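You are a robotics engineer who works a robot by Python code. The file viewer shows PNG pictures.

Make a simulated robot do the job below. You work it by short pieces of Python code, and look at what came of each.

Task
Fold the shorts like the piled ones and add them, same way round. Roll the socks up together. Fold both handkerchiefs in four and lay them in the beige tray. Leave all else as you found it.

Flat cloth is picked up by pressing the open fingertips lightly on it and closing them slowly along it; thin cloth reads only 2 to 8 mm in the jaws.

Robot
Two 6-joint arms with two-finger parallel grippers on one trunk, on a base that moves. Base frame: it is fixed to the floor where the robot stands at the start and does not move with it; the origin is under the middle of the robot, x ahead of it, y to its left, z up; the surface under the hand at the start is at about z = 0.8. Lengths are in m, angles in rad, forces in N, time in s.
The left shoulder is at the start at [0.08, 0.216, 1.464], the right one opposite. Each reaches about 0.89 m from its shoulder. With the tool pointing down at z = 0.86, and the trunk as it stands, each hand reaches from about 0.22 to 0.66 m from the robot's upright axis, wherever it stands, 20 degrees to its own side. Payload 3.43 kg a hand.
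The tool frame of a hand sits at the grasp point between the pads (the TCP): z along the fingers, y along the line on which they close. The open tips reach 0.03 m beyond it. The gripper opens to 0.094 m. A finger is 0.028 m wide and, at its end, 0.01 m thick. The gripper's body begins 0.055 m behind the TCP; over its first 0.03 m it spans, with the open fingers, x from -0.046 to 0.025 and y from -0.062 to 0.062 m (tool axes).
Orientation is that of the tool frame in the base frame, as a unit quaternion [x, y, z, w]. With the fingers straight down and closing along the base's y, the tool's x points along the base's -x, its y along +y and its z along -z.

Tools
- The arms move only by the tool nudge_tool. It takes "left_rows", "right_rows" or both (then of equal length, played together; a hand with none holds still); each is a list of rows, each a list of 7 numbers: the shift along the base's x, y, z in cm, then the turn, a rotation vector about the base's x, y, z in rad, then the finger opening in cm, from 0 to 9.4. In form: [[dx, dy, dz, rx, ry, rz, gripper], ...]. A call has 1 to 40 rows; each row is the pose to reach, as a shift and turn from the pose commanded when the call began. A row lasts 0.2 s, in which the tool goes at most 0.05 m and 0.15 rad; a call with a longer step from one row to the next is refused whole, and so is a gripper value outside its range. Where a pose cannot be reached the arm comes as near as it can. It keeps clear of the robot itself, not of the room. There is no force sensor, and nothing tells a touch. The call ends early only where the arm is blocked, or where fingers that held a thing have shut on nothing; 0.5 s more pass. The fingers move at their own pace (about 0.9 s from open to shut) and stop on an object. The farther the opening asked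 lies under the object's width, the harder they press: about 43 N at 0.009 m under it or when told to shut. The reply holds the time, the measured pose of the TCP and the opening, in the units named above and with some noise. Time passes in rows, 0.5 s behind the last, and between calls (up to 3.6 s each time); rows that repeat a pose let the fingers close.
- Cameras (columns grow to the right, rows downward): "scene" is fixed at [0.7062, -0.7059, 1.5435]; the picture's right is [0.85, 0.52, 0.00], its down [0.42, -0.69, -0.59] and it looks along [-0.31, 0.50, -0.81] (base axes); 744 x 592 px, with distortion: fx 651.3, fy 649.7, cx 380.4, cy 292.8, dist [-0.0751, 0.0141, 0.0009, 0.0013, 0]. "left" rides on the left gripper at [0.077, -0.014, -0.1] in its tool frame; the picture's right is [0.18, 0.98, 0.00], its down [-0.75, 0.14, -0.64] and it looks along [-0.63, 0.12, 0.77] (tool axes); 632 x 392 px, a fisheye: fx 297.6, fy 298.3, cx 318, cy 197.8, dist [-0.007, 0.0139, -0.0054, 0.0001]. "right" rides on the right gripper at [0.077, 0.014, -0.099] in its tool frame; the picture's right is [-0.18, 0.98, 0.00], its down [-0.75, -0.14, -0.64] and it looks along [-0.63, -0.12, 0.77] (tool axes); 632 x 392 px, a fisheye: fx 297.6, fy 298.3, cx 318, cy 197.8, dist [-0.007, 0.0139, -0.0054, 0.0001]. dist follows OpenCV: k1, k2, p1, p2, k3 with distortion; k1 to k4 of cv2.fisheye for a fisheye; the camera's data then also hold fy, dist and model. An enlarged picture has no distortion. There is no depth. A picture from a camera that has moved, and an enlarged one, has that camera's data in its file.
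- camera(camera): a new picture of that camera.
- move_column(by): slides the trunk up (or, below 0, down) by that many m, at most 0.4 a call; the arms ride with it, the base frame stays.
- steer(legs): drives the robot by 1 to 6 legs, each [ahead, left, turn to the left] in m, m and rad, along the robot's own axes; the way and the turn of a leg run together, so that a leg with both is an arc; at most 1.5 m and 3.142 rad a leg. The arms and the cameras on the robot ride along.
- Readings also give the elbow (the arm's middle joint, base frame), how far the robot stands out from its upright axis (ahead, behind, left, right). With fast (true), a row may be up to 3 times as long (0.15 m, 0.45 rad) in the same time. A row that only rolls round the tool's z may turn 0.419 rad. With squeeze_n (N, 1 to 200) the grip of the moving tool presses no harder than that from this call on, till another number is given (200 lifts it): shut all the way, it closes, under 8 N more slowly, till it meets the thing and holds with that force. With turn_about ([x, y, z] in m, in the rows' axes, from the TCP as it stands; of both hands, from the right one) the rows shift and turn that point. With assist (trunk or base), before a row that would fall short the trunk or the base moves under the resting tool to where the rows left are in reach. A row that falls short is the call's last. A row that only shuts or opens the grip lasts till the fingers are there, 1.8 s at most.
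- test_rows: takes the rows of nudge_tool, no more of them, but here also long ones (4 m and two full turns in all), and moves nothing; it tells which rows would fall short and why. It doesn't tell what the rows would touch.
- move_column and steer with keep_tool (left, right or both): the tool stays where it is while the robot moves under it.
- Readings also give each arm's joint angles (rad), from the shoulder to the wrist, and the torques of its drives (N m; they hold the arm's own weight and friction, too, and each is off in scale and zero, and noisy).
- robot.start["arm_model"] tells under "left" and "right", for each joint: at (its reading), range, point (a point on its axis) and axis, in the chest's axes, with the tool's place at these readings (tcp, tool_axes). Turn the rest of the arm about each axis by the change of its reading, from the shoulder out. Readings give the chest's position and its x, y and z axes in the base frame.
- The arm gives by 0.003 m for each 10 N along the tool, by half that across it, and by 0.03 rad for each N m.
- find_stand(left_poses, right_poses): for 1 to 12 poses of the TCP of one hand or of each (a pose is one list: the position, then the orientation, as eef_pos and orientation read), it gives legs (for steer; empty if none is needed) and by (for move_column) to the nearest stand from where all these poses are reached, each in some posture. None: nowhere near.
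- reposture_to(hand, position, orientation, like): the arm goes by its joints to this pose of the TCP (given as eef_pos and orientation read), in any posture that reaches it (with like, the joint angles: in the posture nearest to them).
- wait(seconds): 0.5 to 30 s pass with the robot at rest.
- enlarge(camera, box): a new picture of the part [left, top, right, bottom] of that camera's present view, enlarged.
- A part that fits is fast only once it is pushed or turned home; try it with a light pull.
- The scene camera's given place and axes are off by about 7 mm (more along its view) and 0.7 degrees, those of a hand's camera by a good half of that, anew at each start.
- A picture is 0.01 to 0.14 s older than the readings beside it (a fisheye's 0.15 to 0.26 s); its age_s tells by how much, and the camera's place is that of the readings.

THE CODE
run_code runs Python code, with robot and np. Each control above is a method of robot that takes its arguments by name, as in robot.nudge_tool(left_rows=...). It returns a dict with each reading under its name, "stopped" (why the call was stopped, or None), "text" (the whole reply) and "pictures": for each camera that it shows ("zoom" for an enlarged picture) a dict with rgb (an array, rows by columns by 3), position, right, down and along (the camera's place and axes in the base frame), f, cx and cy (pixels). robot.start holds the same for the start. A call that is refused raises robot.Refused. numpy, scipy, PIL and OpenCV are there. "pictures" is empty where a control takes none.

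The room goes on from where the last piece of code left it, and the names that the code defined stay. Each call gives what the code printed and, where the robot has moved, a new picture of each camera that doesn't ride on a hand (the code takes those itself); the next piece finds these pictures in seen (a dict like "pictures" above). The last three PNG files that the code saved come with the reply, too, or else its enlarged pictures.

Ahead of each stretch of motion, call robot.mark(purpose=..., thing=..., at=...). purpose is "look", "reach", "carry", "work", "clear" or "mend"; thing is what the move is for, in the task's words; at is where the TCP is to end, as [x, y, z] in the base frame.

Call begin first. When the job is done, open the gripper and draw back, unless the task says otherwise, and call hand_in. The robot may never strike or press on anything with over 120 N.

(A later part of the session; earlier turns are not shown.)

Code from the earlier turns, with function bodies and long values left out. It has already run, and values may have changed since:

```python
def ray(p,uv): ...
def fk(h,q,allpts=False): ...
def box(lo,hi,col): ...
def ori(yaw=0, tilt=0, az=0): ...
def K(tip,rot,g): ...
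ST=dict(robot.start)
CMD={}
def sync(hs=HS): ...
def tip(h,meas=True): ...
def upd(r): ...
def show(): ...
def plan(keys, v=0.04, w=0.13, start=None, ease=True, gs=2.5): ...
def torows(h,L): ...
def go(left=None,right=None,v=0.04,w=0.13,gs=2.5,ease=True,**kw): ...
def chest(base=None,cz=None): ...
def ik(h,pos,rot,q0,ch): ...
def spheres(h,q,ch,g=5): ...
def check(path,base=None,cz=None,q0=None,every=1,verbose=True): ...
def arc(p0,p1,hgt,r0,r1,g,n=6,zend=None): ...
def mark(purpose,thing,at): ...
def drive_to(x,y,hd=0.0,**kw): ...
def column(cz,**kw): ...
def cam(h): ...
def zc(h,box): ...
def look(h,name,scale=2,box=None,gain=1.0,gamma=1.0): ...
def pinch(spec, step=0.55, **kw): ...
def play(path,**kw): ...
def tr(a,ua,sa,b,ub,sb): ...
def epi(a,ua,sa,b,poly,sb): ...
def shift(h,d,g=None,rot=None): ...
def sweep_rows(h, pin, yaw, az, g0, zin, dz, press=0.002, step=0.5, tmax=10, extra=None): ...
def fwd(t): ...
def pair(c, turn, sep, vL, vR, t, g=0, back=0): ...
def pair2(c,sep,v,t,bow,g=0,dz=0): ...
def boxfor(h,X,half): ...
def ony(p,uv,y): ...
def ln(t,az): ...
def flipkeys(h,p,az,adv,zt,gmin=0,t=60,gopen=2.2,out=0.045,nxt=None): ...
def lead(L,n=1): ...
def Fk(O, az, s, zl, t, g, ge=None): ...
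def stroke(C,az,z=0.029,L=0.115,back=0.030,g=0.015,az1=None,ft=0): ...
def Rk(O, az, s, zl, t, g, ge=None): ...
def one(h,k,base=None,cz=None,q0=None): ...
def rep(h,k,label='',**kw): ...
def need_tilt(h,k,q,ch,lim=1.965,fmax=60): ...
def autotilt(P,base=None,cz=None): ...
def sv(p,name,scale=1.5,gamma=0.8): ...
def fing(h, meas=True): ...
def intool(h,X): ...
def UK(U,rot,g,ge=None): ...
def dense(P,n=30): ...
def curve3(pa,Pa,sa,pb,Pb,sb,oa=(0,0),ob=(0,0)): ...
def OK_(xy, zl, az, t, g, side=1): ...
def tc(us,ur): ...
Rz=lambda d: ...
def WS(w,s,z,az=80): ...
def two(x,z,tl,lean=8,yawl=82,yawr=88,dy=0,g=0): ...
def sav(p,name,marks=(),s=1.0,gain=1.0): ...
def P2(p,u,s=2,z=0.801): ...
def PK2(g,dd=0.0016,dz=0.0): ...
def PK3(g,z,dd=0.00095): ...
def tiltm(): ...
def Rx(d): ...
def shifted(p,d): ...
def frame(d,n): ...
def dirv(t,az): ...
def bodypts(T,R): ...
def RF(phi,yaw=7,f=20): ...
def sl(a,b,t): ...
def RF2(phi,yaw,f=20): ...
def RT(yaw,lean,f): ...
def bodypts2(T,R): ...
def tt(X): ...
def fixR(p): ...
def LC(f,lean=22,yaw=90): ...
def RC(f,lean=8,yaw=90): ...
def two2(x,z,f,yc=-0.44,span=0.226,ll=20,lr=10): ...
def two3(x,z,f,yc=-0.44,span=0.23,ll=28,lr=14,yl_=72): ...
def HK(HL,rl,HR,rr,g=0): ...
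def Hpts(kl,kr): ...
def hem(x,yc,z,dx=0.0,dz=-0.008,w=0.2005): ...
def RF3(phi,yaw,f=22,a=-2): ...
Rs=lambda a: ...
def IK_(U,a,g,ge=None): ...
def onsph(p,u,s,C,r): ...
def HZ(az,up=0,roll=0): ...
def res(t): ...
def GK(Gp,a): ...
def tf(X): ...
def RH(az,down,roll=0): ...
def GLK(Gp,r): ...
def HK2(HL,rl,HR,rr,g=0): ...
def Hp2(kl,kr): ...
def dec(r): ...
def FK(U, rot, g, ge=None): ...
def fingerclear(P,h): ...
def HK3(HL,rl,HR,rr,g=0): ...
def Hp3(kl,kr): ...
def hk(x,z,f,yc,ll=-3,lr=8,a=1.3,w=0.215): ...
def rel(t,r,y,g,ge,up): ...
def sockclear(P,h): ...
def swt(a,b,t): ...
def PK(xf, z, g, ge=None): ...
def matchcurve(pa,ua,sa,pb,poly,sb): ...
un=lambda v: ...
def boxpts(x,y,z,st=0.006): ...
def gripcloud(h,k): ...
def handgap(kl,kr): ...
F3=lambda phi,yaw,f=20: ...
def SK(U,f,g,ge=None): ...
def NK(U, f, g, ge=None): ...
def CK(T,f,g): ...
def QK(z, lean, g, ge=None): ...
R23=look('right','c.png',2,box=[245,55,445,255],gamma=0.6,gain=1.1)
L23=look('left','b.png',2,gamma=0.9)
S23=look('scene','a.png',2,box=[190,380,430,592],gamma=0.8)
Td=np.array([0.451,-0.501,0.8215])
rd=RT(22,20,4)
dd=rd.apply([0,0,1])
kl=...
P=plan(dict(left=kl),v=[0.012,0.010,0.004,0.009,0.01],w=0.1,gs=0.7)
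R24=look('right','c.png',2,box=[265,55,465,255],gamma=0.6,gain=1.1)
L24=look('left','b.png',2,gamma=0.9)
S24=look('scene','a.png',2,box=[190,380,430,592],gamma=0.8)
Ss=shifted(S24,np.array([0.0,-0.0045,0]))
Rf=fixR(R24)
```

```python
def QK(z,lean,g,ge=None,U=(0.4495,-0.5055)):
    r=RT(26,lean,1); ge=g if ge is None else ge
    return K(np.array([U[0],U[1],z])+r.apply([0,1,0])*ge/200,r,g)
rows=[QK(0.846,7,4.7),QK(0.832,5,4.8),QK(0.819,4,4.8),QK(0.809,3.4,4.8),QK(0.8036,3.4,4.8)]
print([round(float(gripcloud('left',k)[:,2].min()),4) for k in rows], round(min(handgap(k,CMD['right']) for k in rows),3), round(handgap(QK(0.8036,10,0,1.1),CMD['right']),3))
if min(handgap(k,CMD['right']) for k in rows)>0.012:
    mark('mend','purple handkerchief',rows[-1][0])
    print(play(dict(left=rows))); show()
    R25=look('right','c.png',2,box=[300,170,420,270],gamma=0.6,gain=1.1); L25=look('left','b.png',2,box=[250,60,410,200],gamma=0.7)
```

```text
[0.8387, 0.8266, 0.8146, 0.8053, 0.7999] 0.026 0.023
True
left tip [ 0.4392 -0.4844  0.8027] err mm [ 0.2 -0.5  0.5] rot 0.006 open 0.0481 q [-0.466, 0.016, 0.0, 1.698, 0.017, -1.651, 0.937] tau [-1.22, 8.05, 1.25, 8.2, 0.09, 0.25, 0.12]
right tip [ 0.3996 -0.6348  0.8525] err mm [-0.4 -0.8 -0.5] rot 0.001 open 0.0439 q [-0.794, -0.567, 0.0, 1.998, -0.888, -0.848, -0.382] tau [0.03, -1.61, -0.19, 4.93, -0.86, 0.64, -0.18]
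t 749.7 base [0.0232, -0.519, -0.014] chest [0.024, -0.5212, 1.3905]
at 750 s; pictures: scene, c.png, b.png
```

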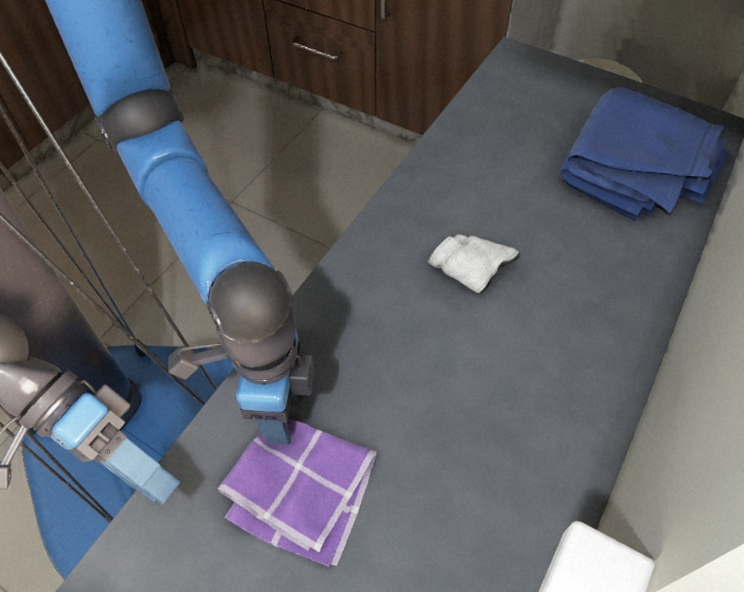

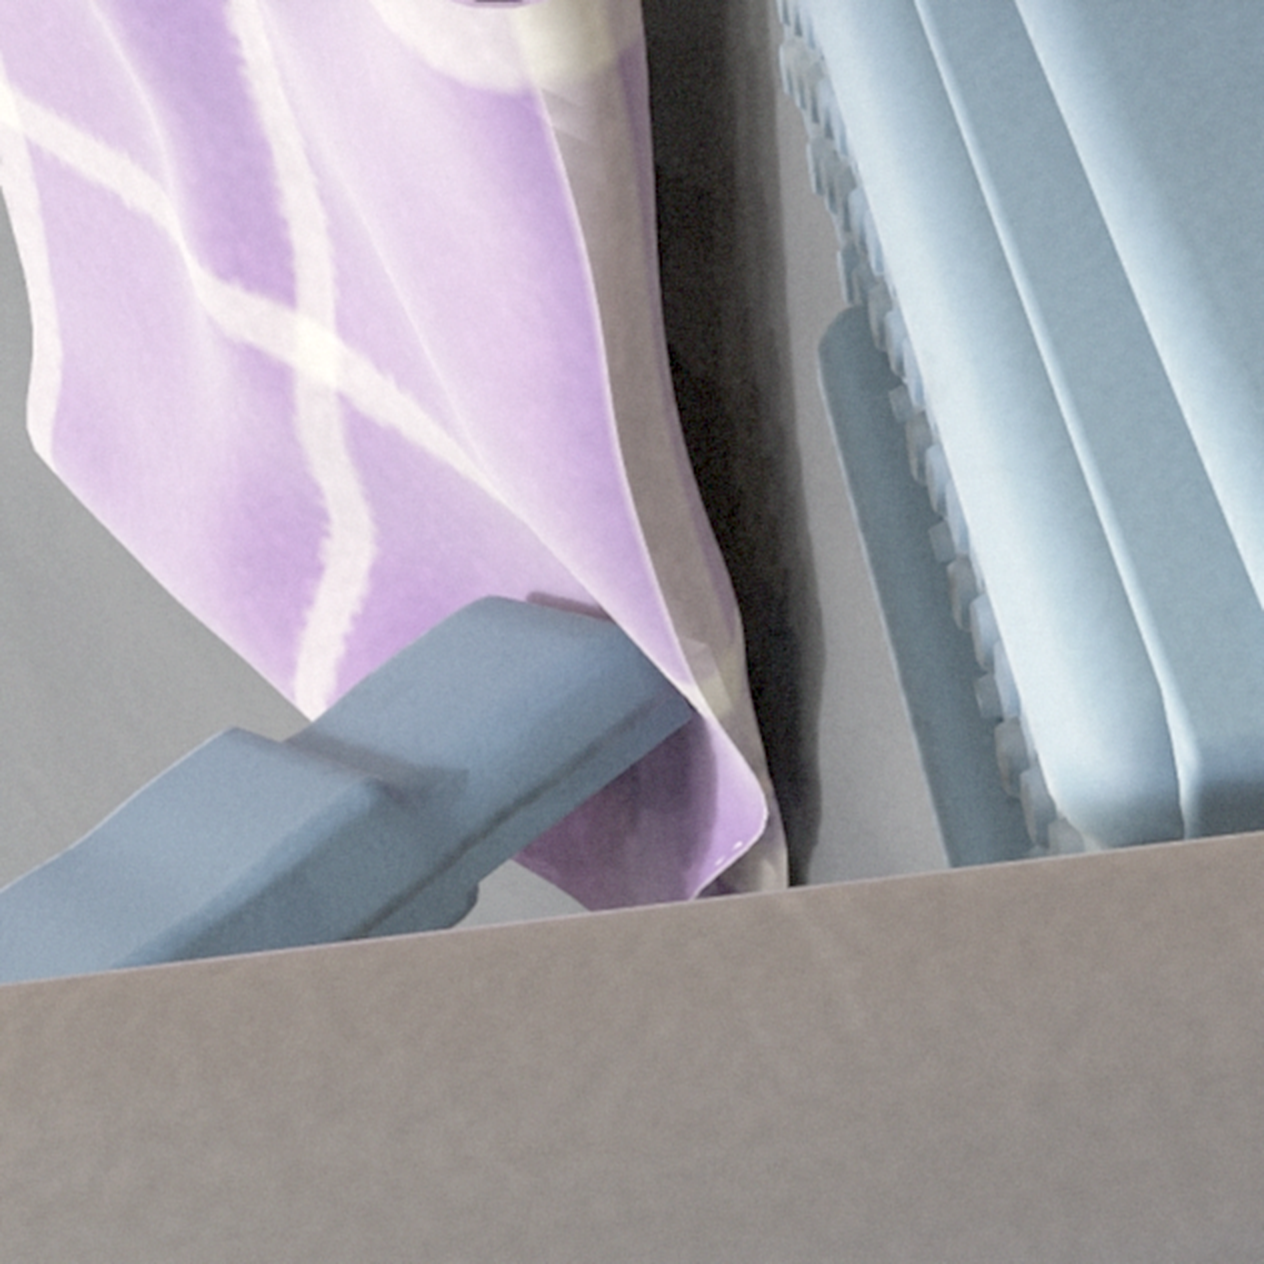

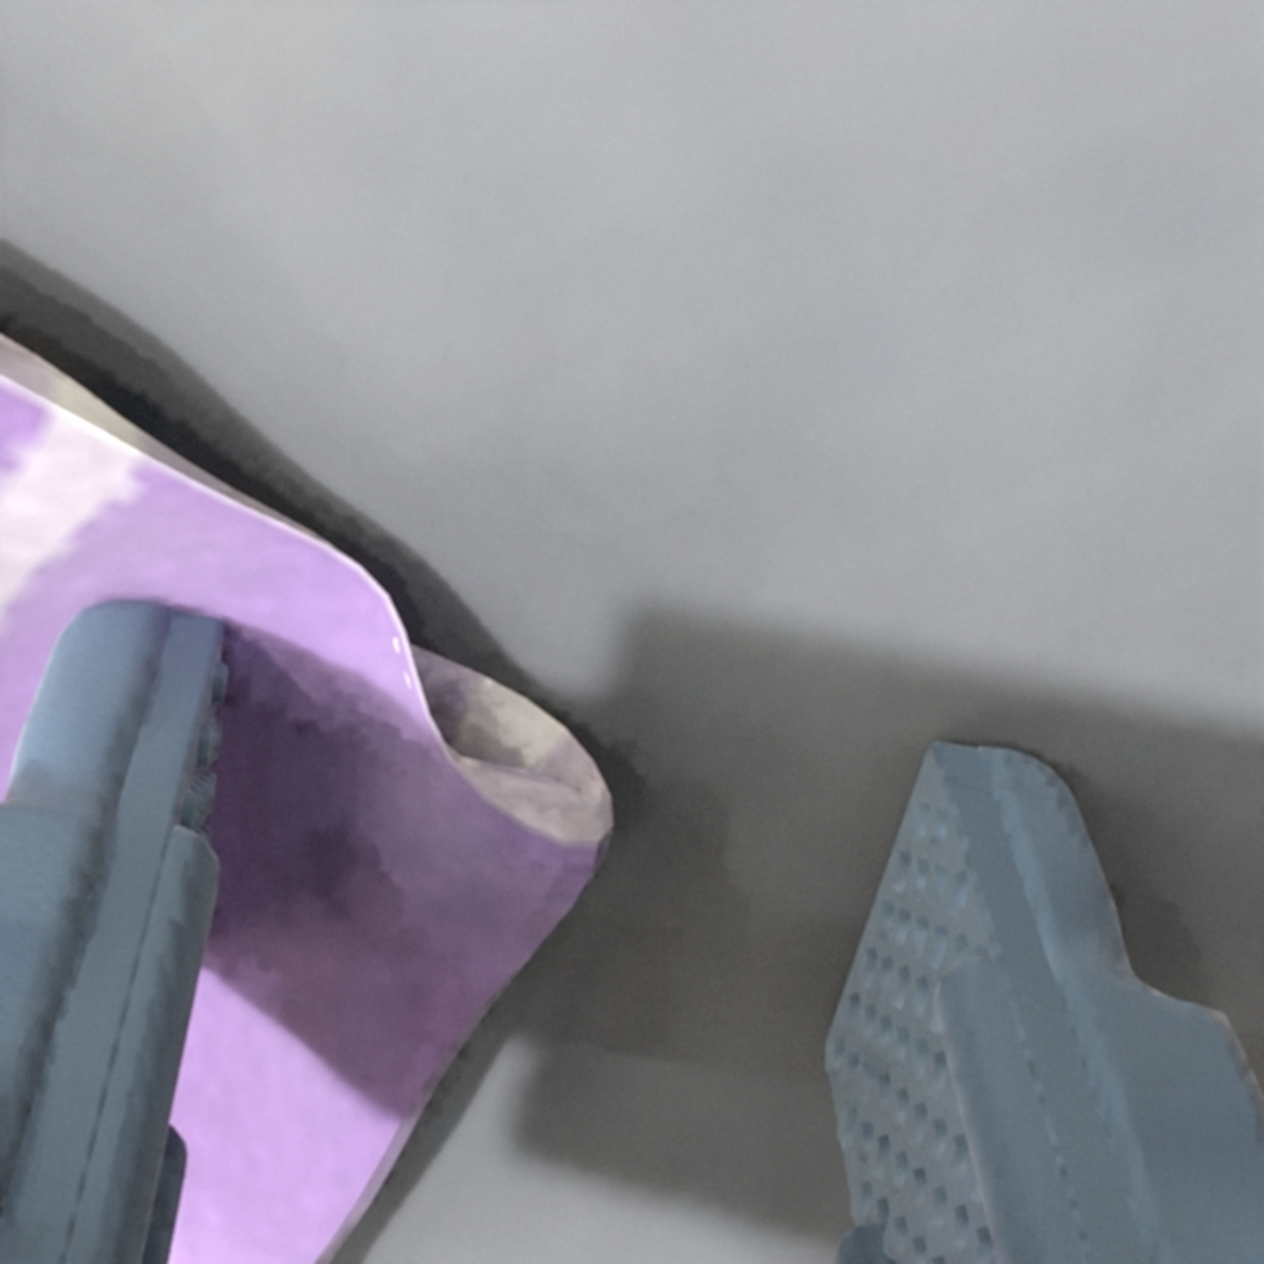

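```python
def QG(g,z=0.8032):
    ge=max(1.1,min(4.8,g+0.38)); lean=np.degrees(np.arcsin((z-0.7999)/(ge/100+0.006))); return QK(z,lean,g,ge)
rows=[QG(g) for g in (4.2,3.6,3.0,2.5,2.0,1.6)]
k=rows[-1]; rows.append(QK(0.8032,np.degrees(np.arcsin(0.0033/0.022)),1.6,1.6))
print(play(dict(left=rows))); show()
L25=look('left','b.png',2,box=[250,60,410,200],gamma=0.7); S25=look('scene','a.png',2,box=[215,385,335,485],gamma=0.7)
```

```text
True
left tip [ 0.4459 -0.4982  0.8032] err mm [-0.2  0.1  1.2] rot 0.007 open 0.0161 q [-0.459, 0.005, 0.0, 1.703, 0.07, -1.58, 0.932] tau [-1.81, 9.29, 1.01, 7.7, 0.33, 0.68, 0.21]
right tip [ 0.3993 -0.6347  0.8526] err mm [-0.7 -0.7 -0.4] rot 0.001 open 0.0439 q [-0.794, -0.567, 0.0, 1.998, -0.888, -0.846, -0.382] tau [0.12, -1.57, -0.16, 4.98, -0.9, 0.62, -0.14]
t 751.6 base [0.0232, -0.519, -0.014] chest [0.0235, -0.5211, 1.3906]
at 752 s; pictures: scene, b.png, a.png
```

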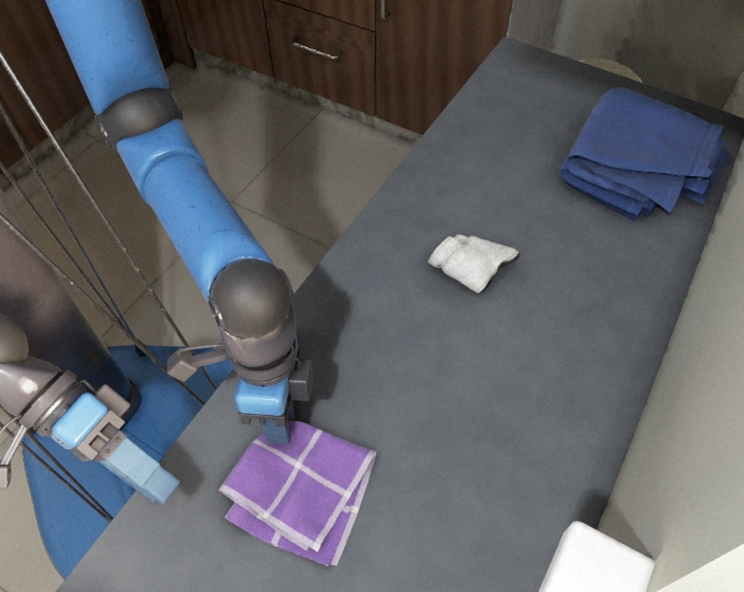

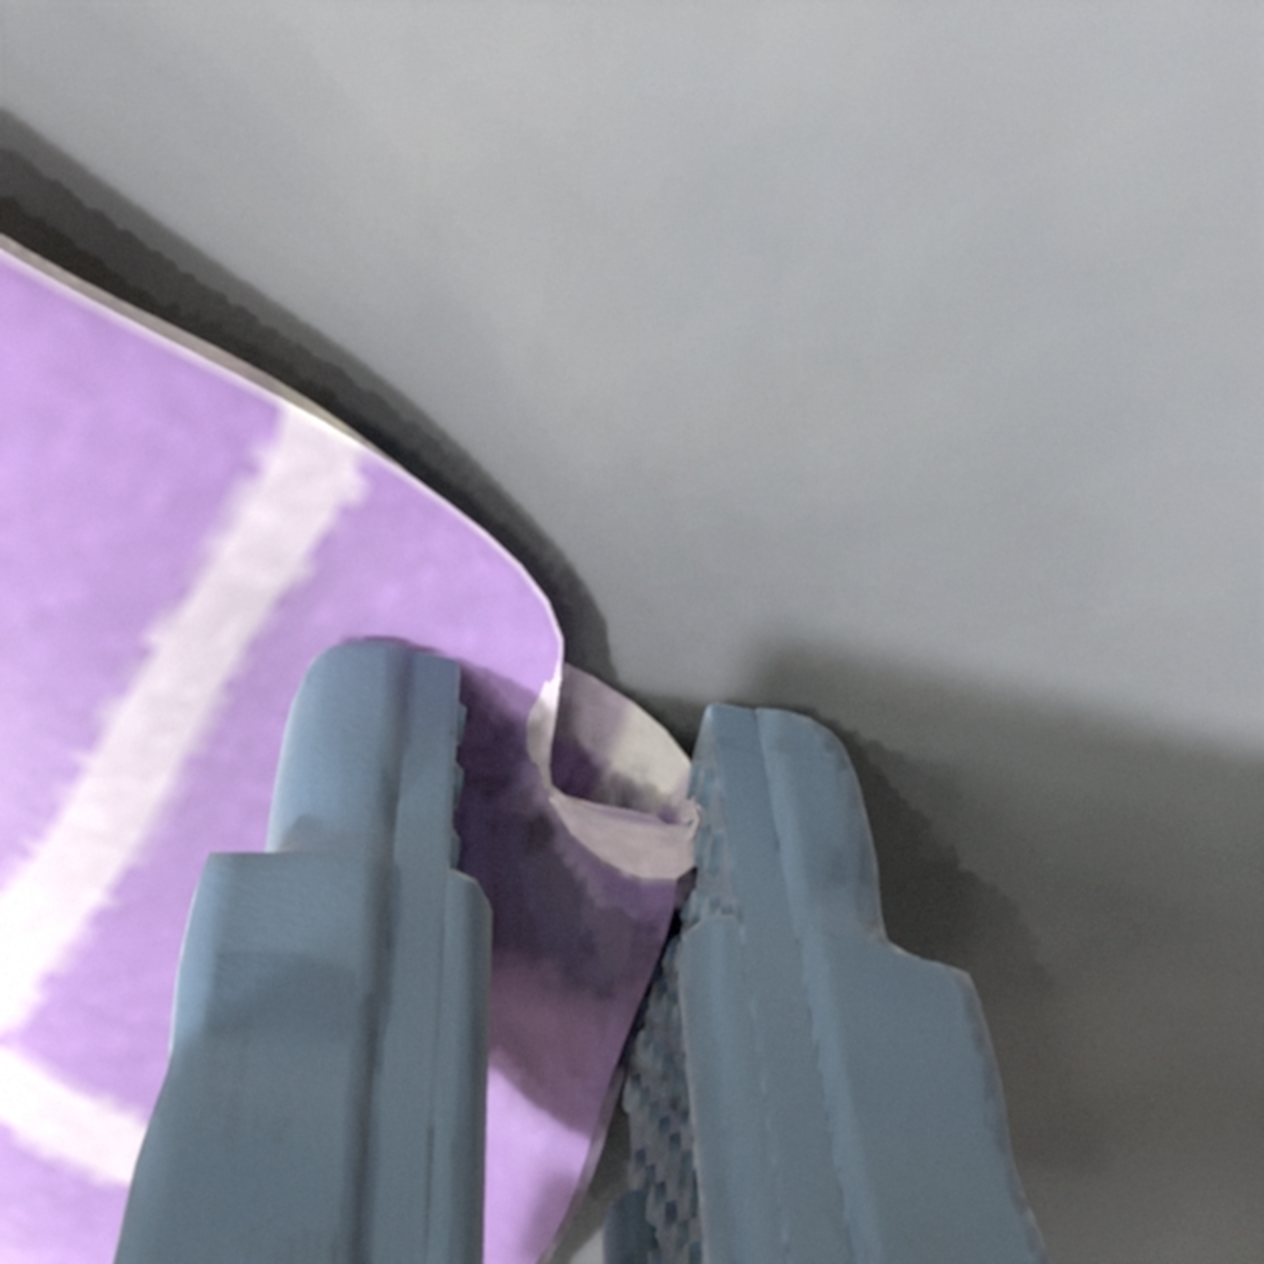

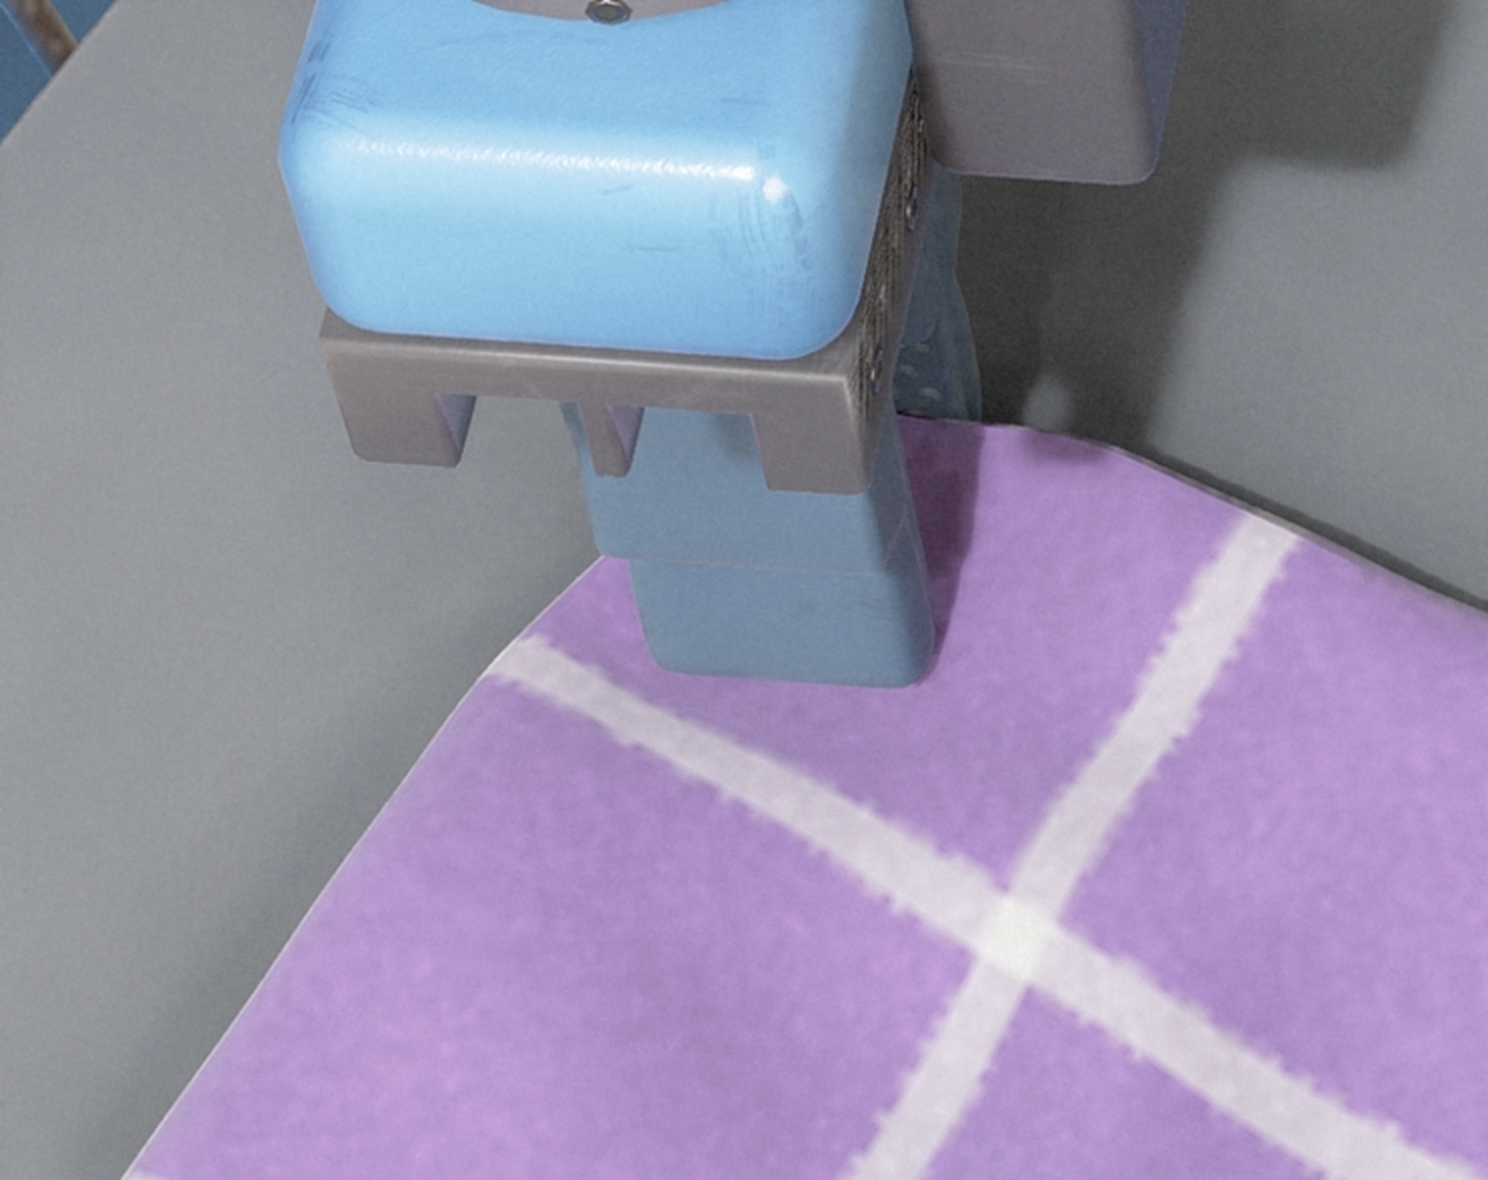

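```python
rows=[QK(0.8032,10,1.1,1.45),QK(0.8033,12,0.5,1.0),QK(0.8035,13,0.0,0.8),QK(0.8045,14,0.0,0.8),QK(0.807,15,0,0.8)]
print(play(dict(left=rows))); show()
L26=look('left','b.png',2,box=[270,80,390,180],gamma=0.7)
if ST['left_opening']>0.0015:
    T0=tip('left',False)
    kl=[K(T0+[0.003,-0.004,0.024],RT(26,22,3),0),K(T0+[0.014,-0.016,0.068],RT(24,34,6),0)]
    P=plan(dict(left=kl),v=0.014,w=0.1); print([round(handgap(k,CMD['right']),3) for k in P['left']])
    mark('mend','purple handkerchief',kl[-1][0])
    print(play(P)); show()
    R27=look('right','c.png',2,box=[245,55,445,255],gamma=0.6,gain=1.1); L27=look('left','b.png',2,box=[230,0,400,170],gamma=0.7); S27=look('scene','a.png',2,box=[190,380,430,592],gamma=0.8)
```

```text
True
left tip [ 0.4502 -0.5041  0.8092] err mm [ 2.4 -2.1  3.2] rot 0.011 open 0.0029 q [-0.417, -0.04, 0.0, 1.754, 0.152, -1.491, 0.892] tau [-1.26, 3.13, 1.27, 6.02, 0.12, -0.72, 0.1]
right tip [ 0.3997 -0.6351  0.8523] err mm [-0.3 -1.1 -0.7] rot 0.001 open 0.0439 q [-0.794, -0.567, 0.0, 1.997, -0.888, -0.846, -0.382] tau [0.08, -1.51, -0.31, 5.33, -0.83, 0.55, -0.19]
t 753.2 base [0.0233, -0.5191, -0.014] chest [0.0241, -0.5216, 1.3905]
[0.031, 0.037, 0.044, 0.051, 0.058, 0.061]
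True
left tip [ 0.4616 -0.5187  0.8746] err mm [-0.2 -0.7  0.6] rot 0.003 open 0.0025 q [-0.34, -0.157, 0.0, 1.974, 0.34, -1.318, 0.803] tau [-0.44, 6.05, 1.25, 9.15, 0.61, 0.7, 0.09]
right tip [ 0.3996 -0.6348  0.8525] err mm [-0.4 -0.8 -0.5] rot 0.002 open 0.0439 q [-0.794, -0.567, 0.0, 1.998, -0.888, -0.848, -0.382] tau [0.12, -1.47, -0.05, 5.1, -0.86, 0.57, -0.17]
t 754.8 base [0.0233, -0.5191, -0.014] chest [0.0241, -0.5214, 1.3905]
at 755 s; pictures: scene, c.png, b.png, a.png
```

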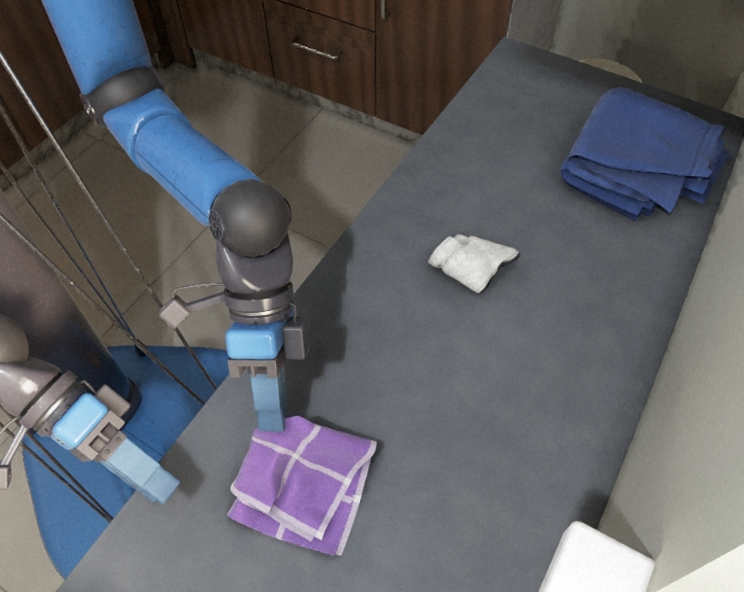

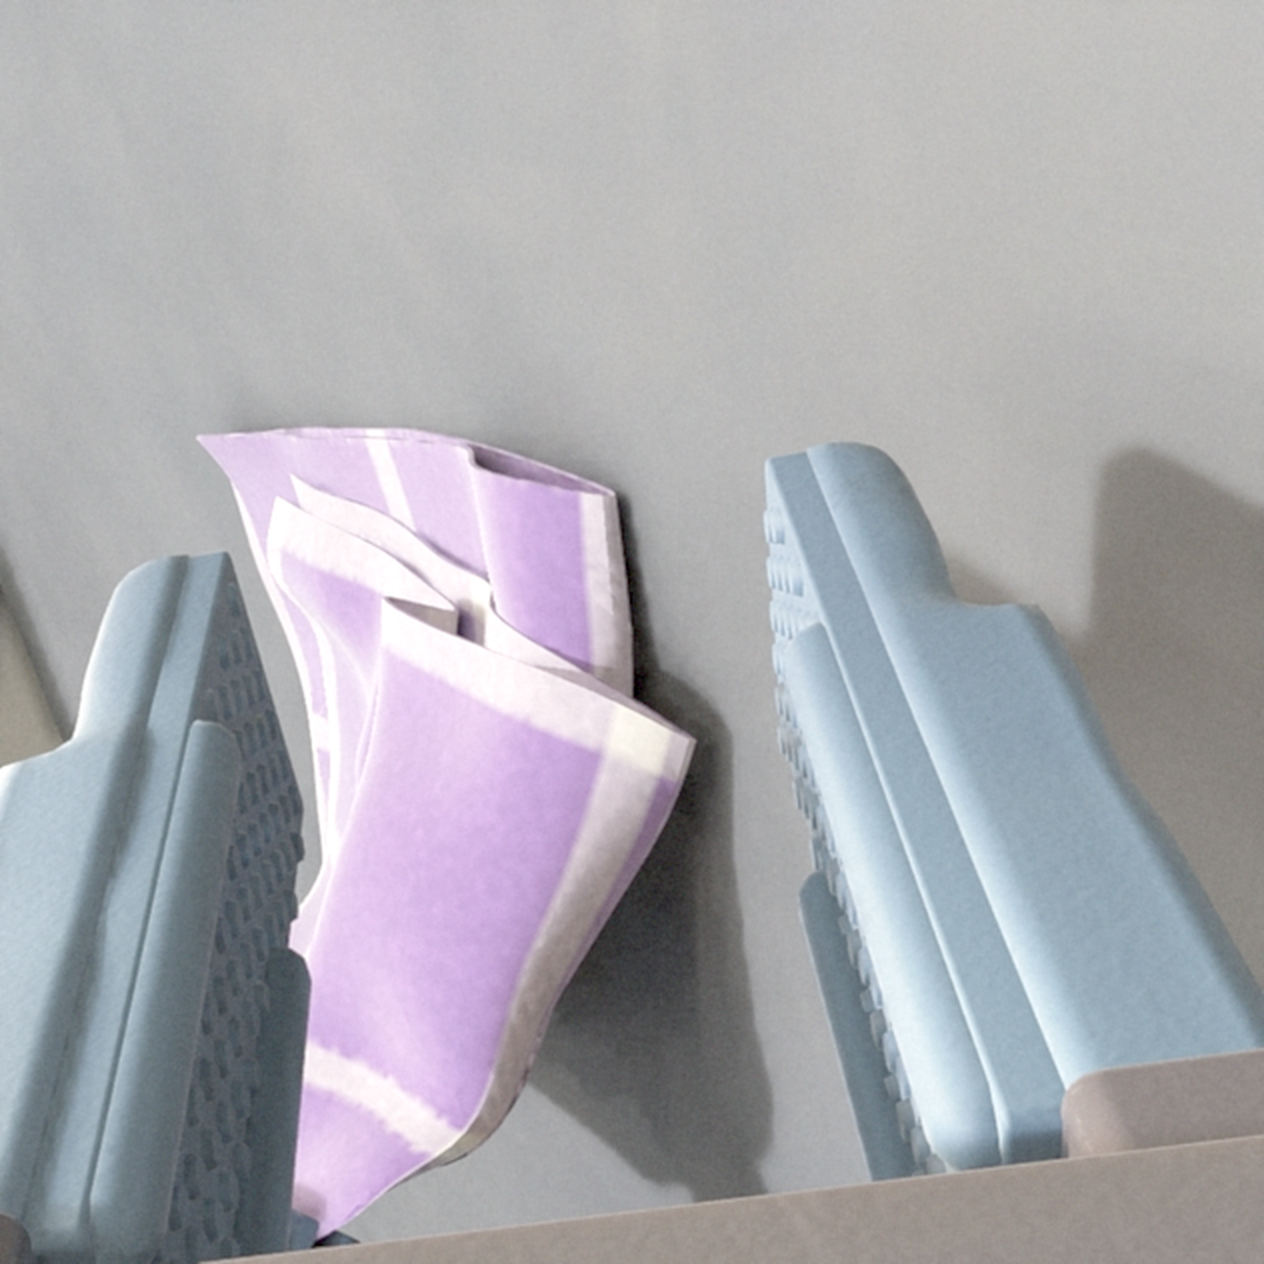

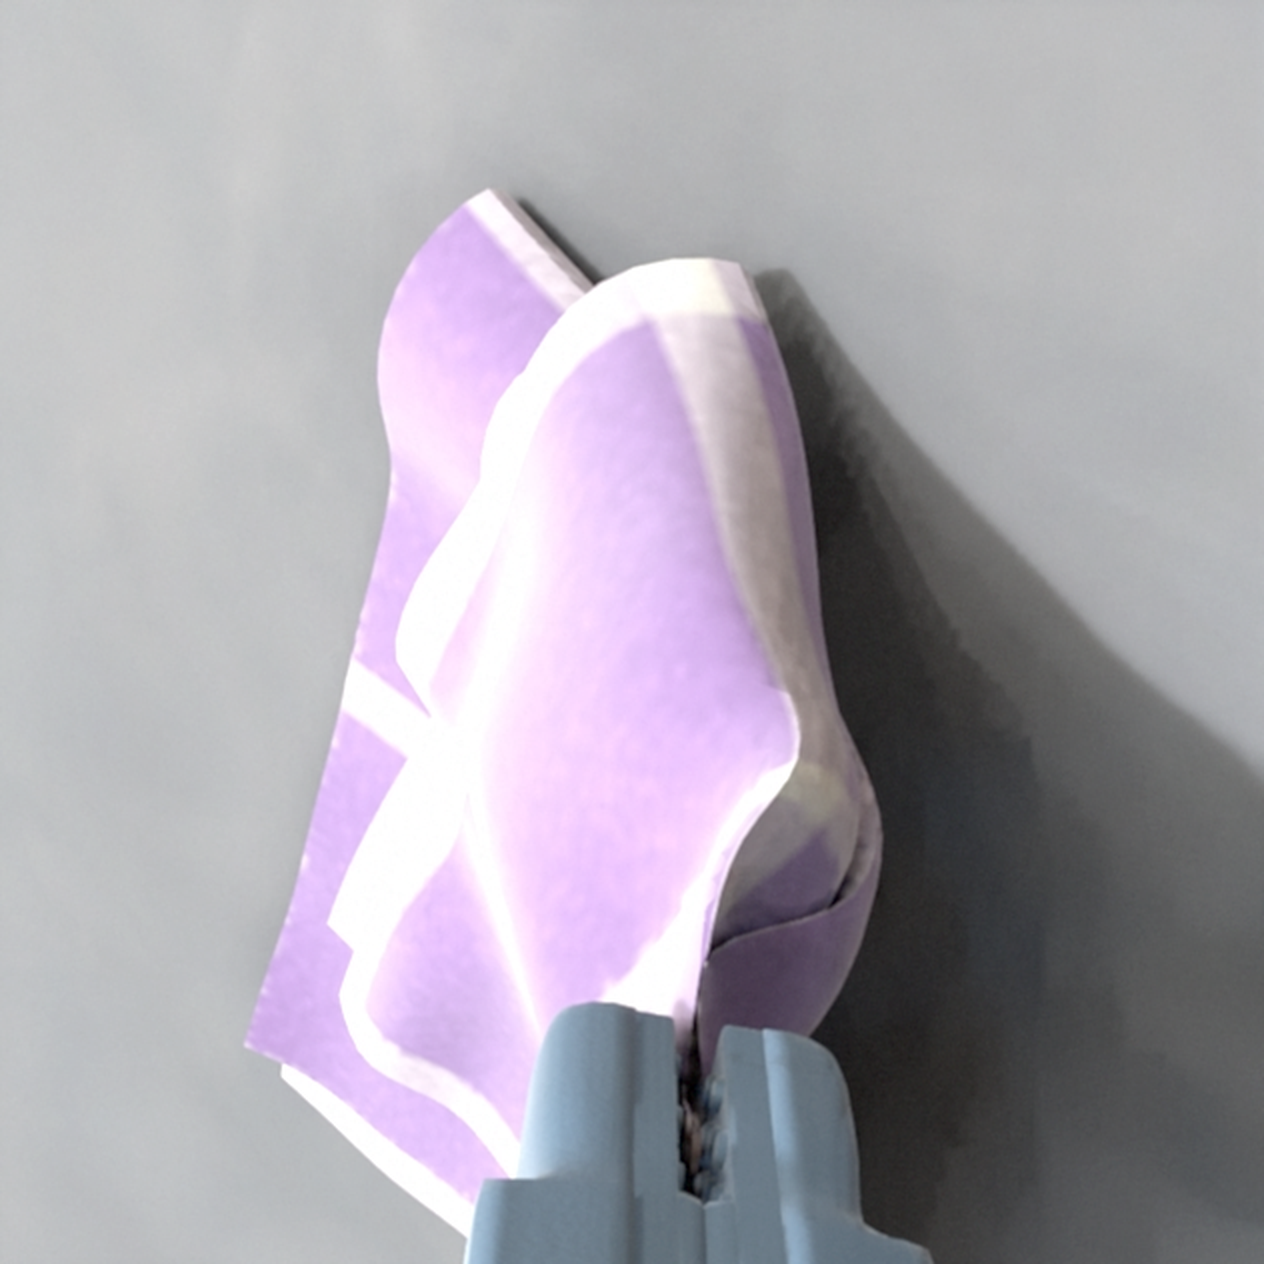

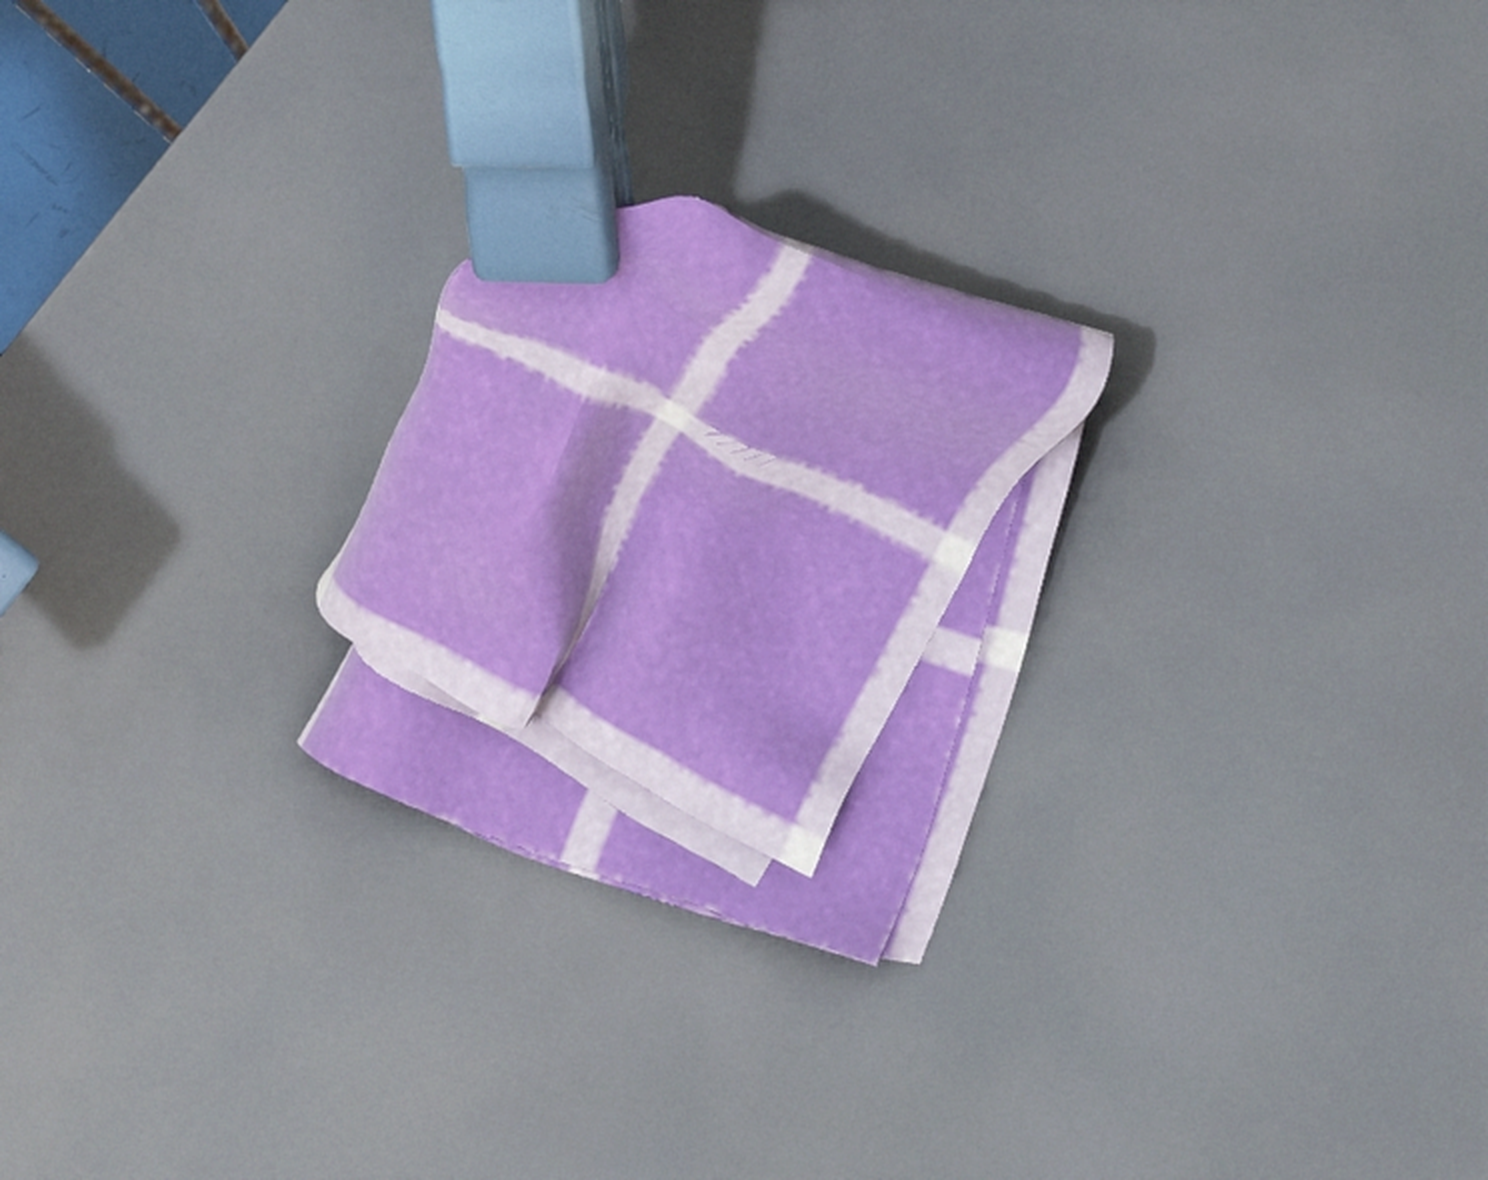

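```python
Ss=shifted(S27,np.array([0.0,-0.0045,0])); Rf=fixR(R27)
print('upper end',tr(Ss,(317,595),2,L27,(735,263),2),tr(Rf,(697,740),2,L27,(742,265),2))
print('upper stripe',tr(Ss,(437,317),2,L27,(795,765),2),tr(Rf,(478,1140),2,L27,(815,790),2))
print('lower end',tr(Ss,(297,742),2,L27,(490,188),2),tr(Rf,(612,493),2,L27,(490,188),2))
print('lower tube',matchcurve(L27,(590,283),2,Rf,[(612,493),(626,590),(635,690)],2))
for u in ((700,1180),(600,1130),(530,1080)): print('shadow',P2(Rf,u,2,0.8))
for u in ((880,830),(860,960),(838,900)):
    D=ray(L27,np.array(u)/2); print(u,[np.round(L27['position']+(x-L27['position'][0])/D[0]*D,3).tolist() for x in (0.445,0.455,0.465)])
for n,u,z in (('L4',(812,877),0.809),('L3',(757,886),0.806),('L2',(877,966),0.804),('L1',(921,964),0.802)): print(n,P2(Ss,u,2,z))
Lz=look('left','b.png',2,box=[310,70,380,140],gamma=0.45,gain=1.1); Rz_=look('right','c.png',2,box=[290,150,380,260],gamma=0.45,gain=1.1)
```

```text
upper end (array([ 0.4379, -0.5855,  0.8039]), np.float64(0.0031)) (array([ 0.439 , -0.5823,  0.802 ]), np.float64(0.0011))
upper stripe (array([ 0.4394, -0.536 ,  0.8532]), np.float64(0.0013)) (array([ 0.4421, -0.5328,  0.848 ]), np.float64(0.0013))
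lower end (array([ 0.4531, -0.6127,  0.8035]), np.float64(0.0021)) (array([ 0.4559, -0.613 ,  0.7988]), np.float64(0.001))
lower tube (array([ 0.4561, -0.5991,  0.7974]), 0.0, array([624., 578.]))
shadow [ 0.4527 -0.4748  0.8   ]
shadow [ 0.4853 -0.4623  0.8   ]
shadow [ 0.5108 -0.4578  0.8   ]
(880, 830) [[0.445, -0.528, 0.842], [0.455, -0.531, 0.826], [0.465, -0.533, 0.811]]
(860, 960) [[0.445, -0.519, 0.857], [0.455, -0.521, 0.843], [0.465, -0.523, 0.829]]
(838, 900) [[0.445, -0.525, 0.854], [0.455, -0.527, 0.839], [0.465, -0.529, 0.825]]
L4 [ 0.5597 -0.5826  0.809 ]
L3 [ 0.5506 -0.5893  0.806 ]
L2 [ 0.5795 -0.5893  0.804 ]
L1 [ 0.5866 -0.5841  0.802 ]
at 755 s; pictures: b.png, c.png
```

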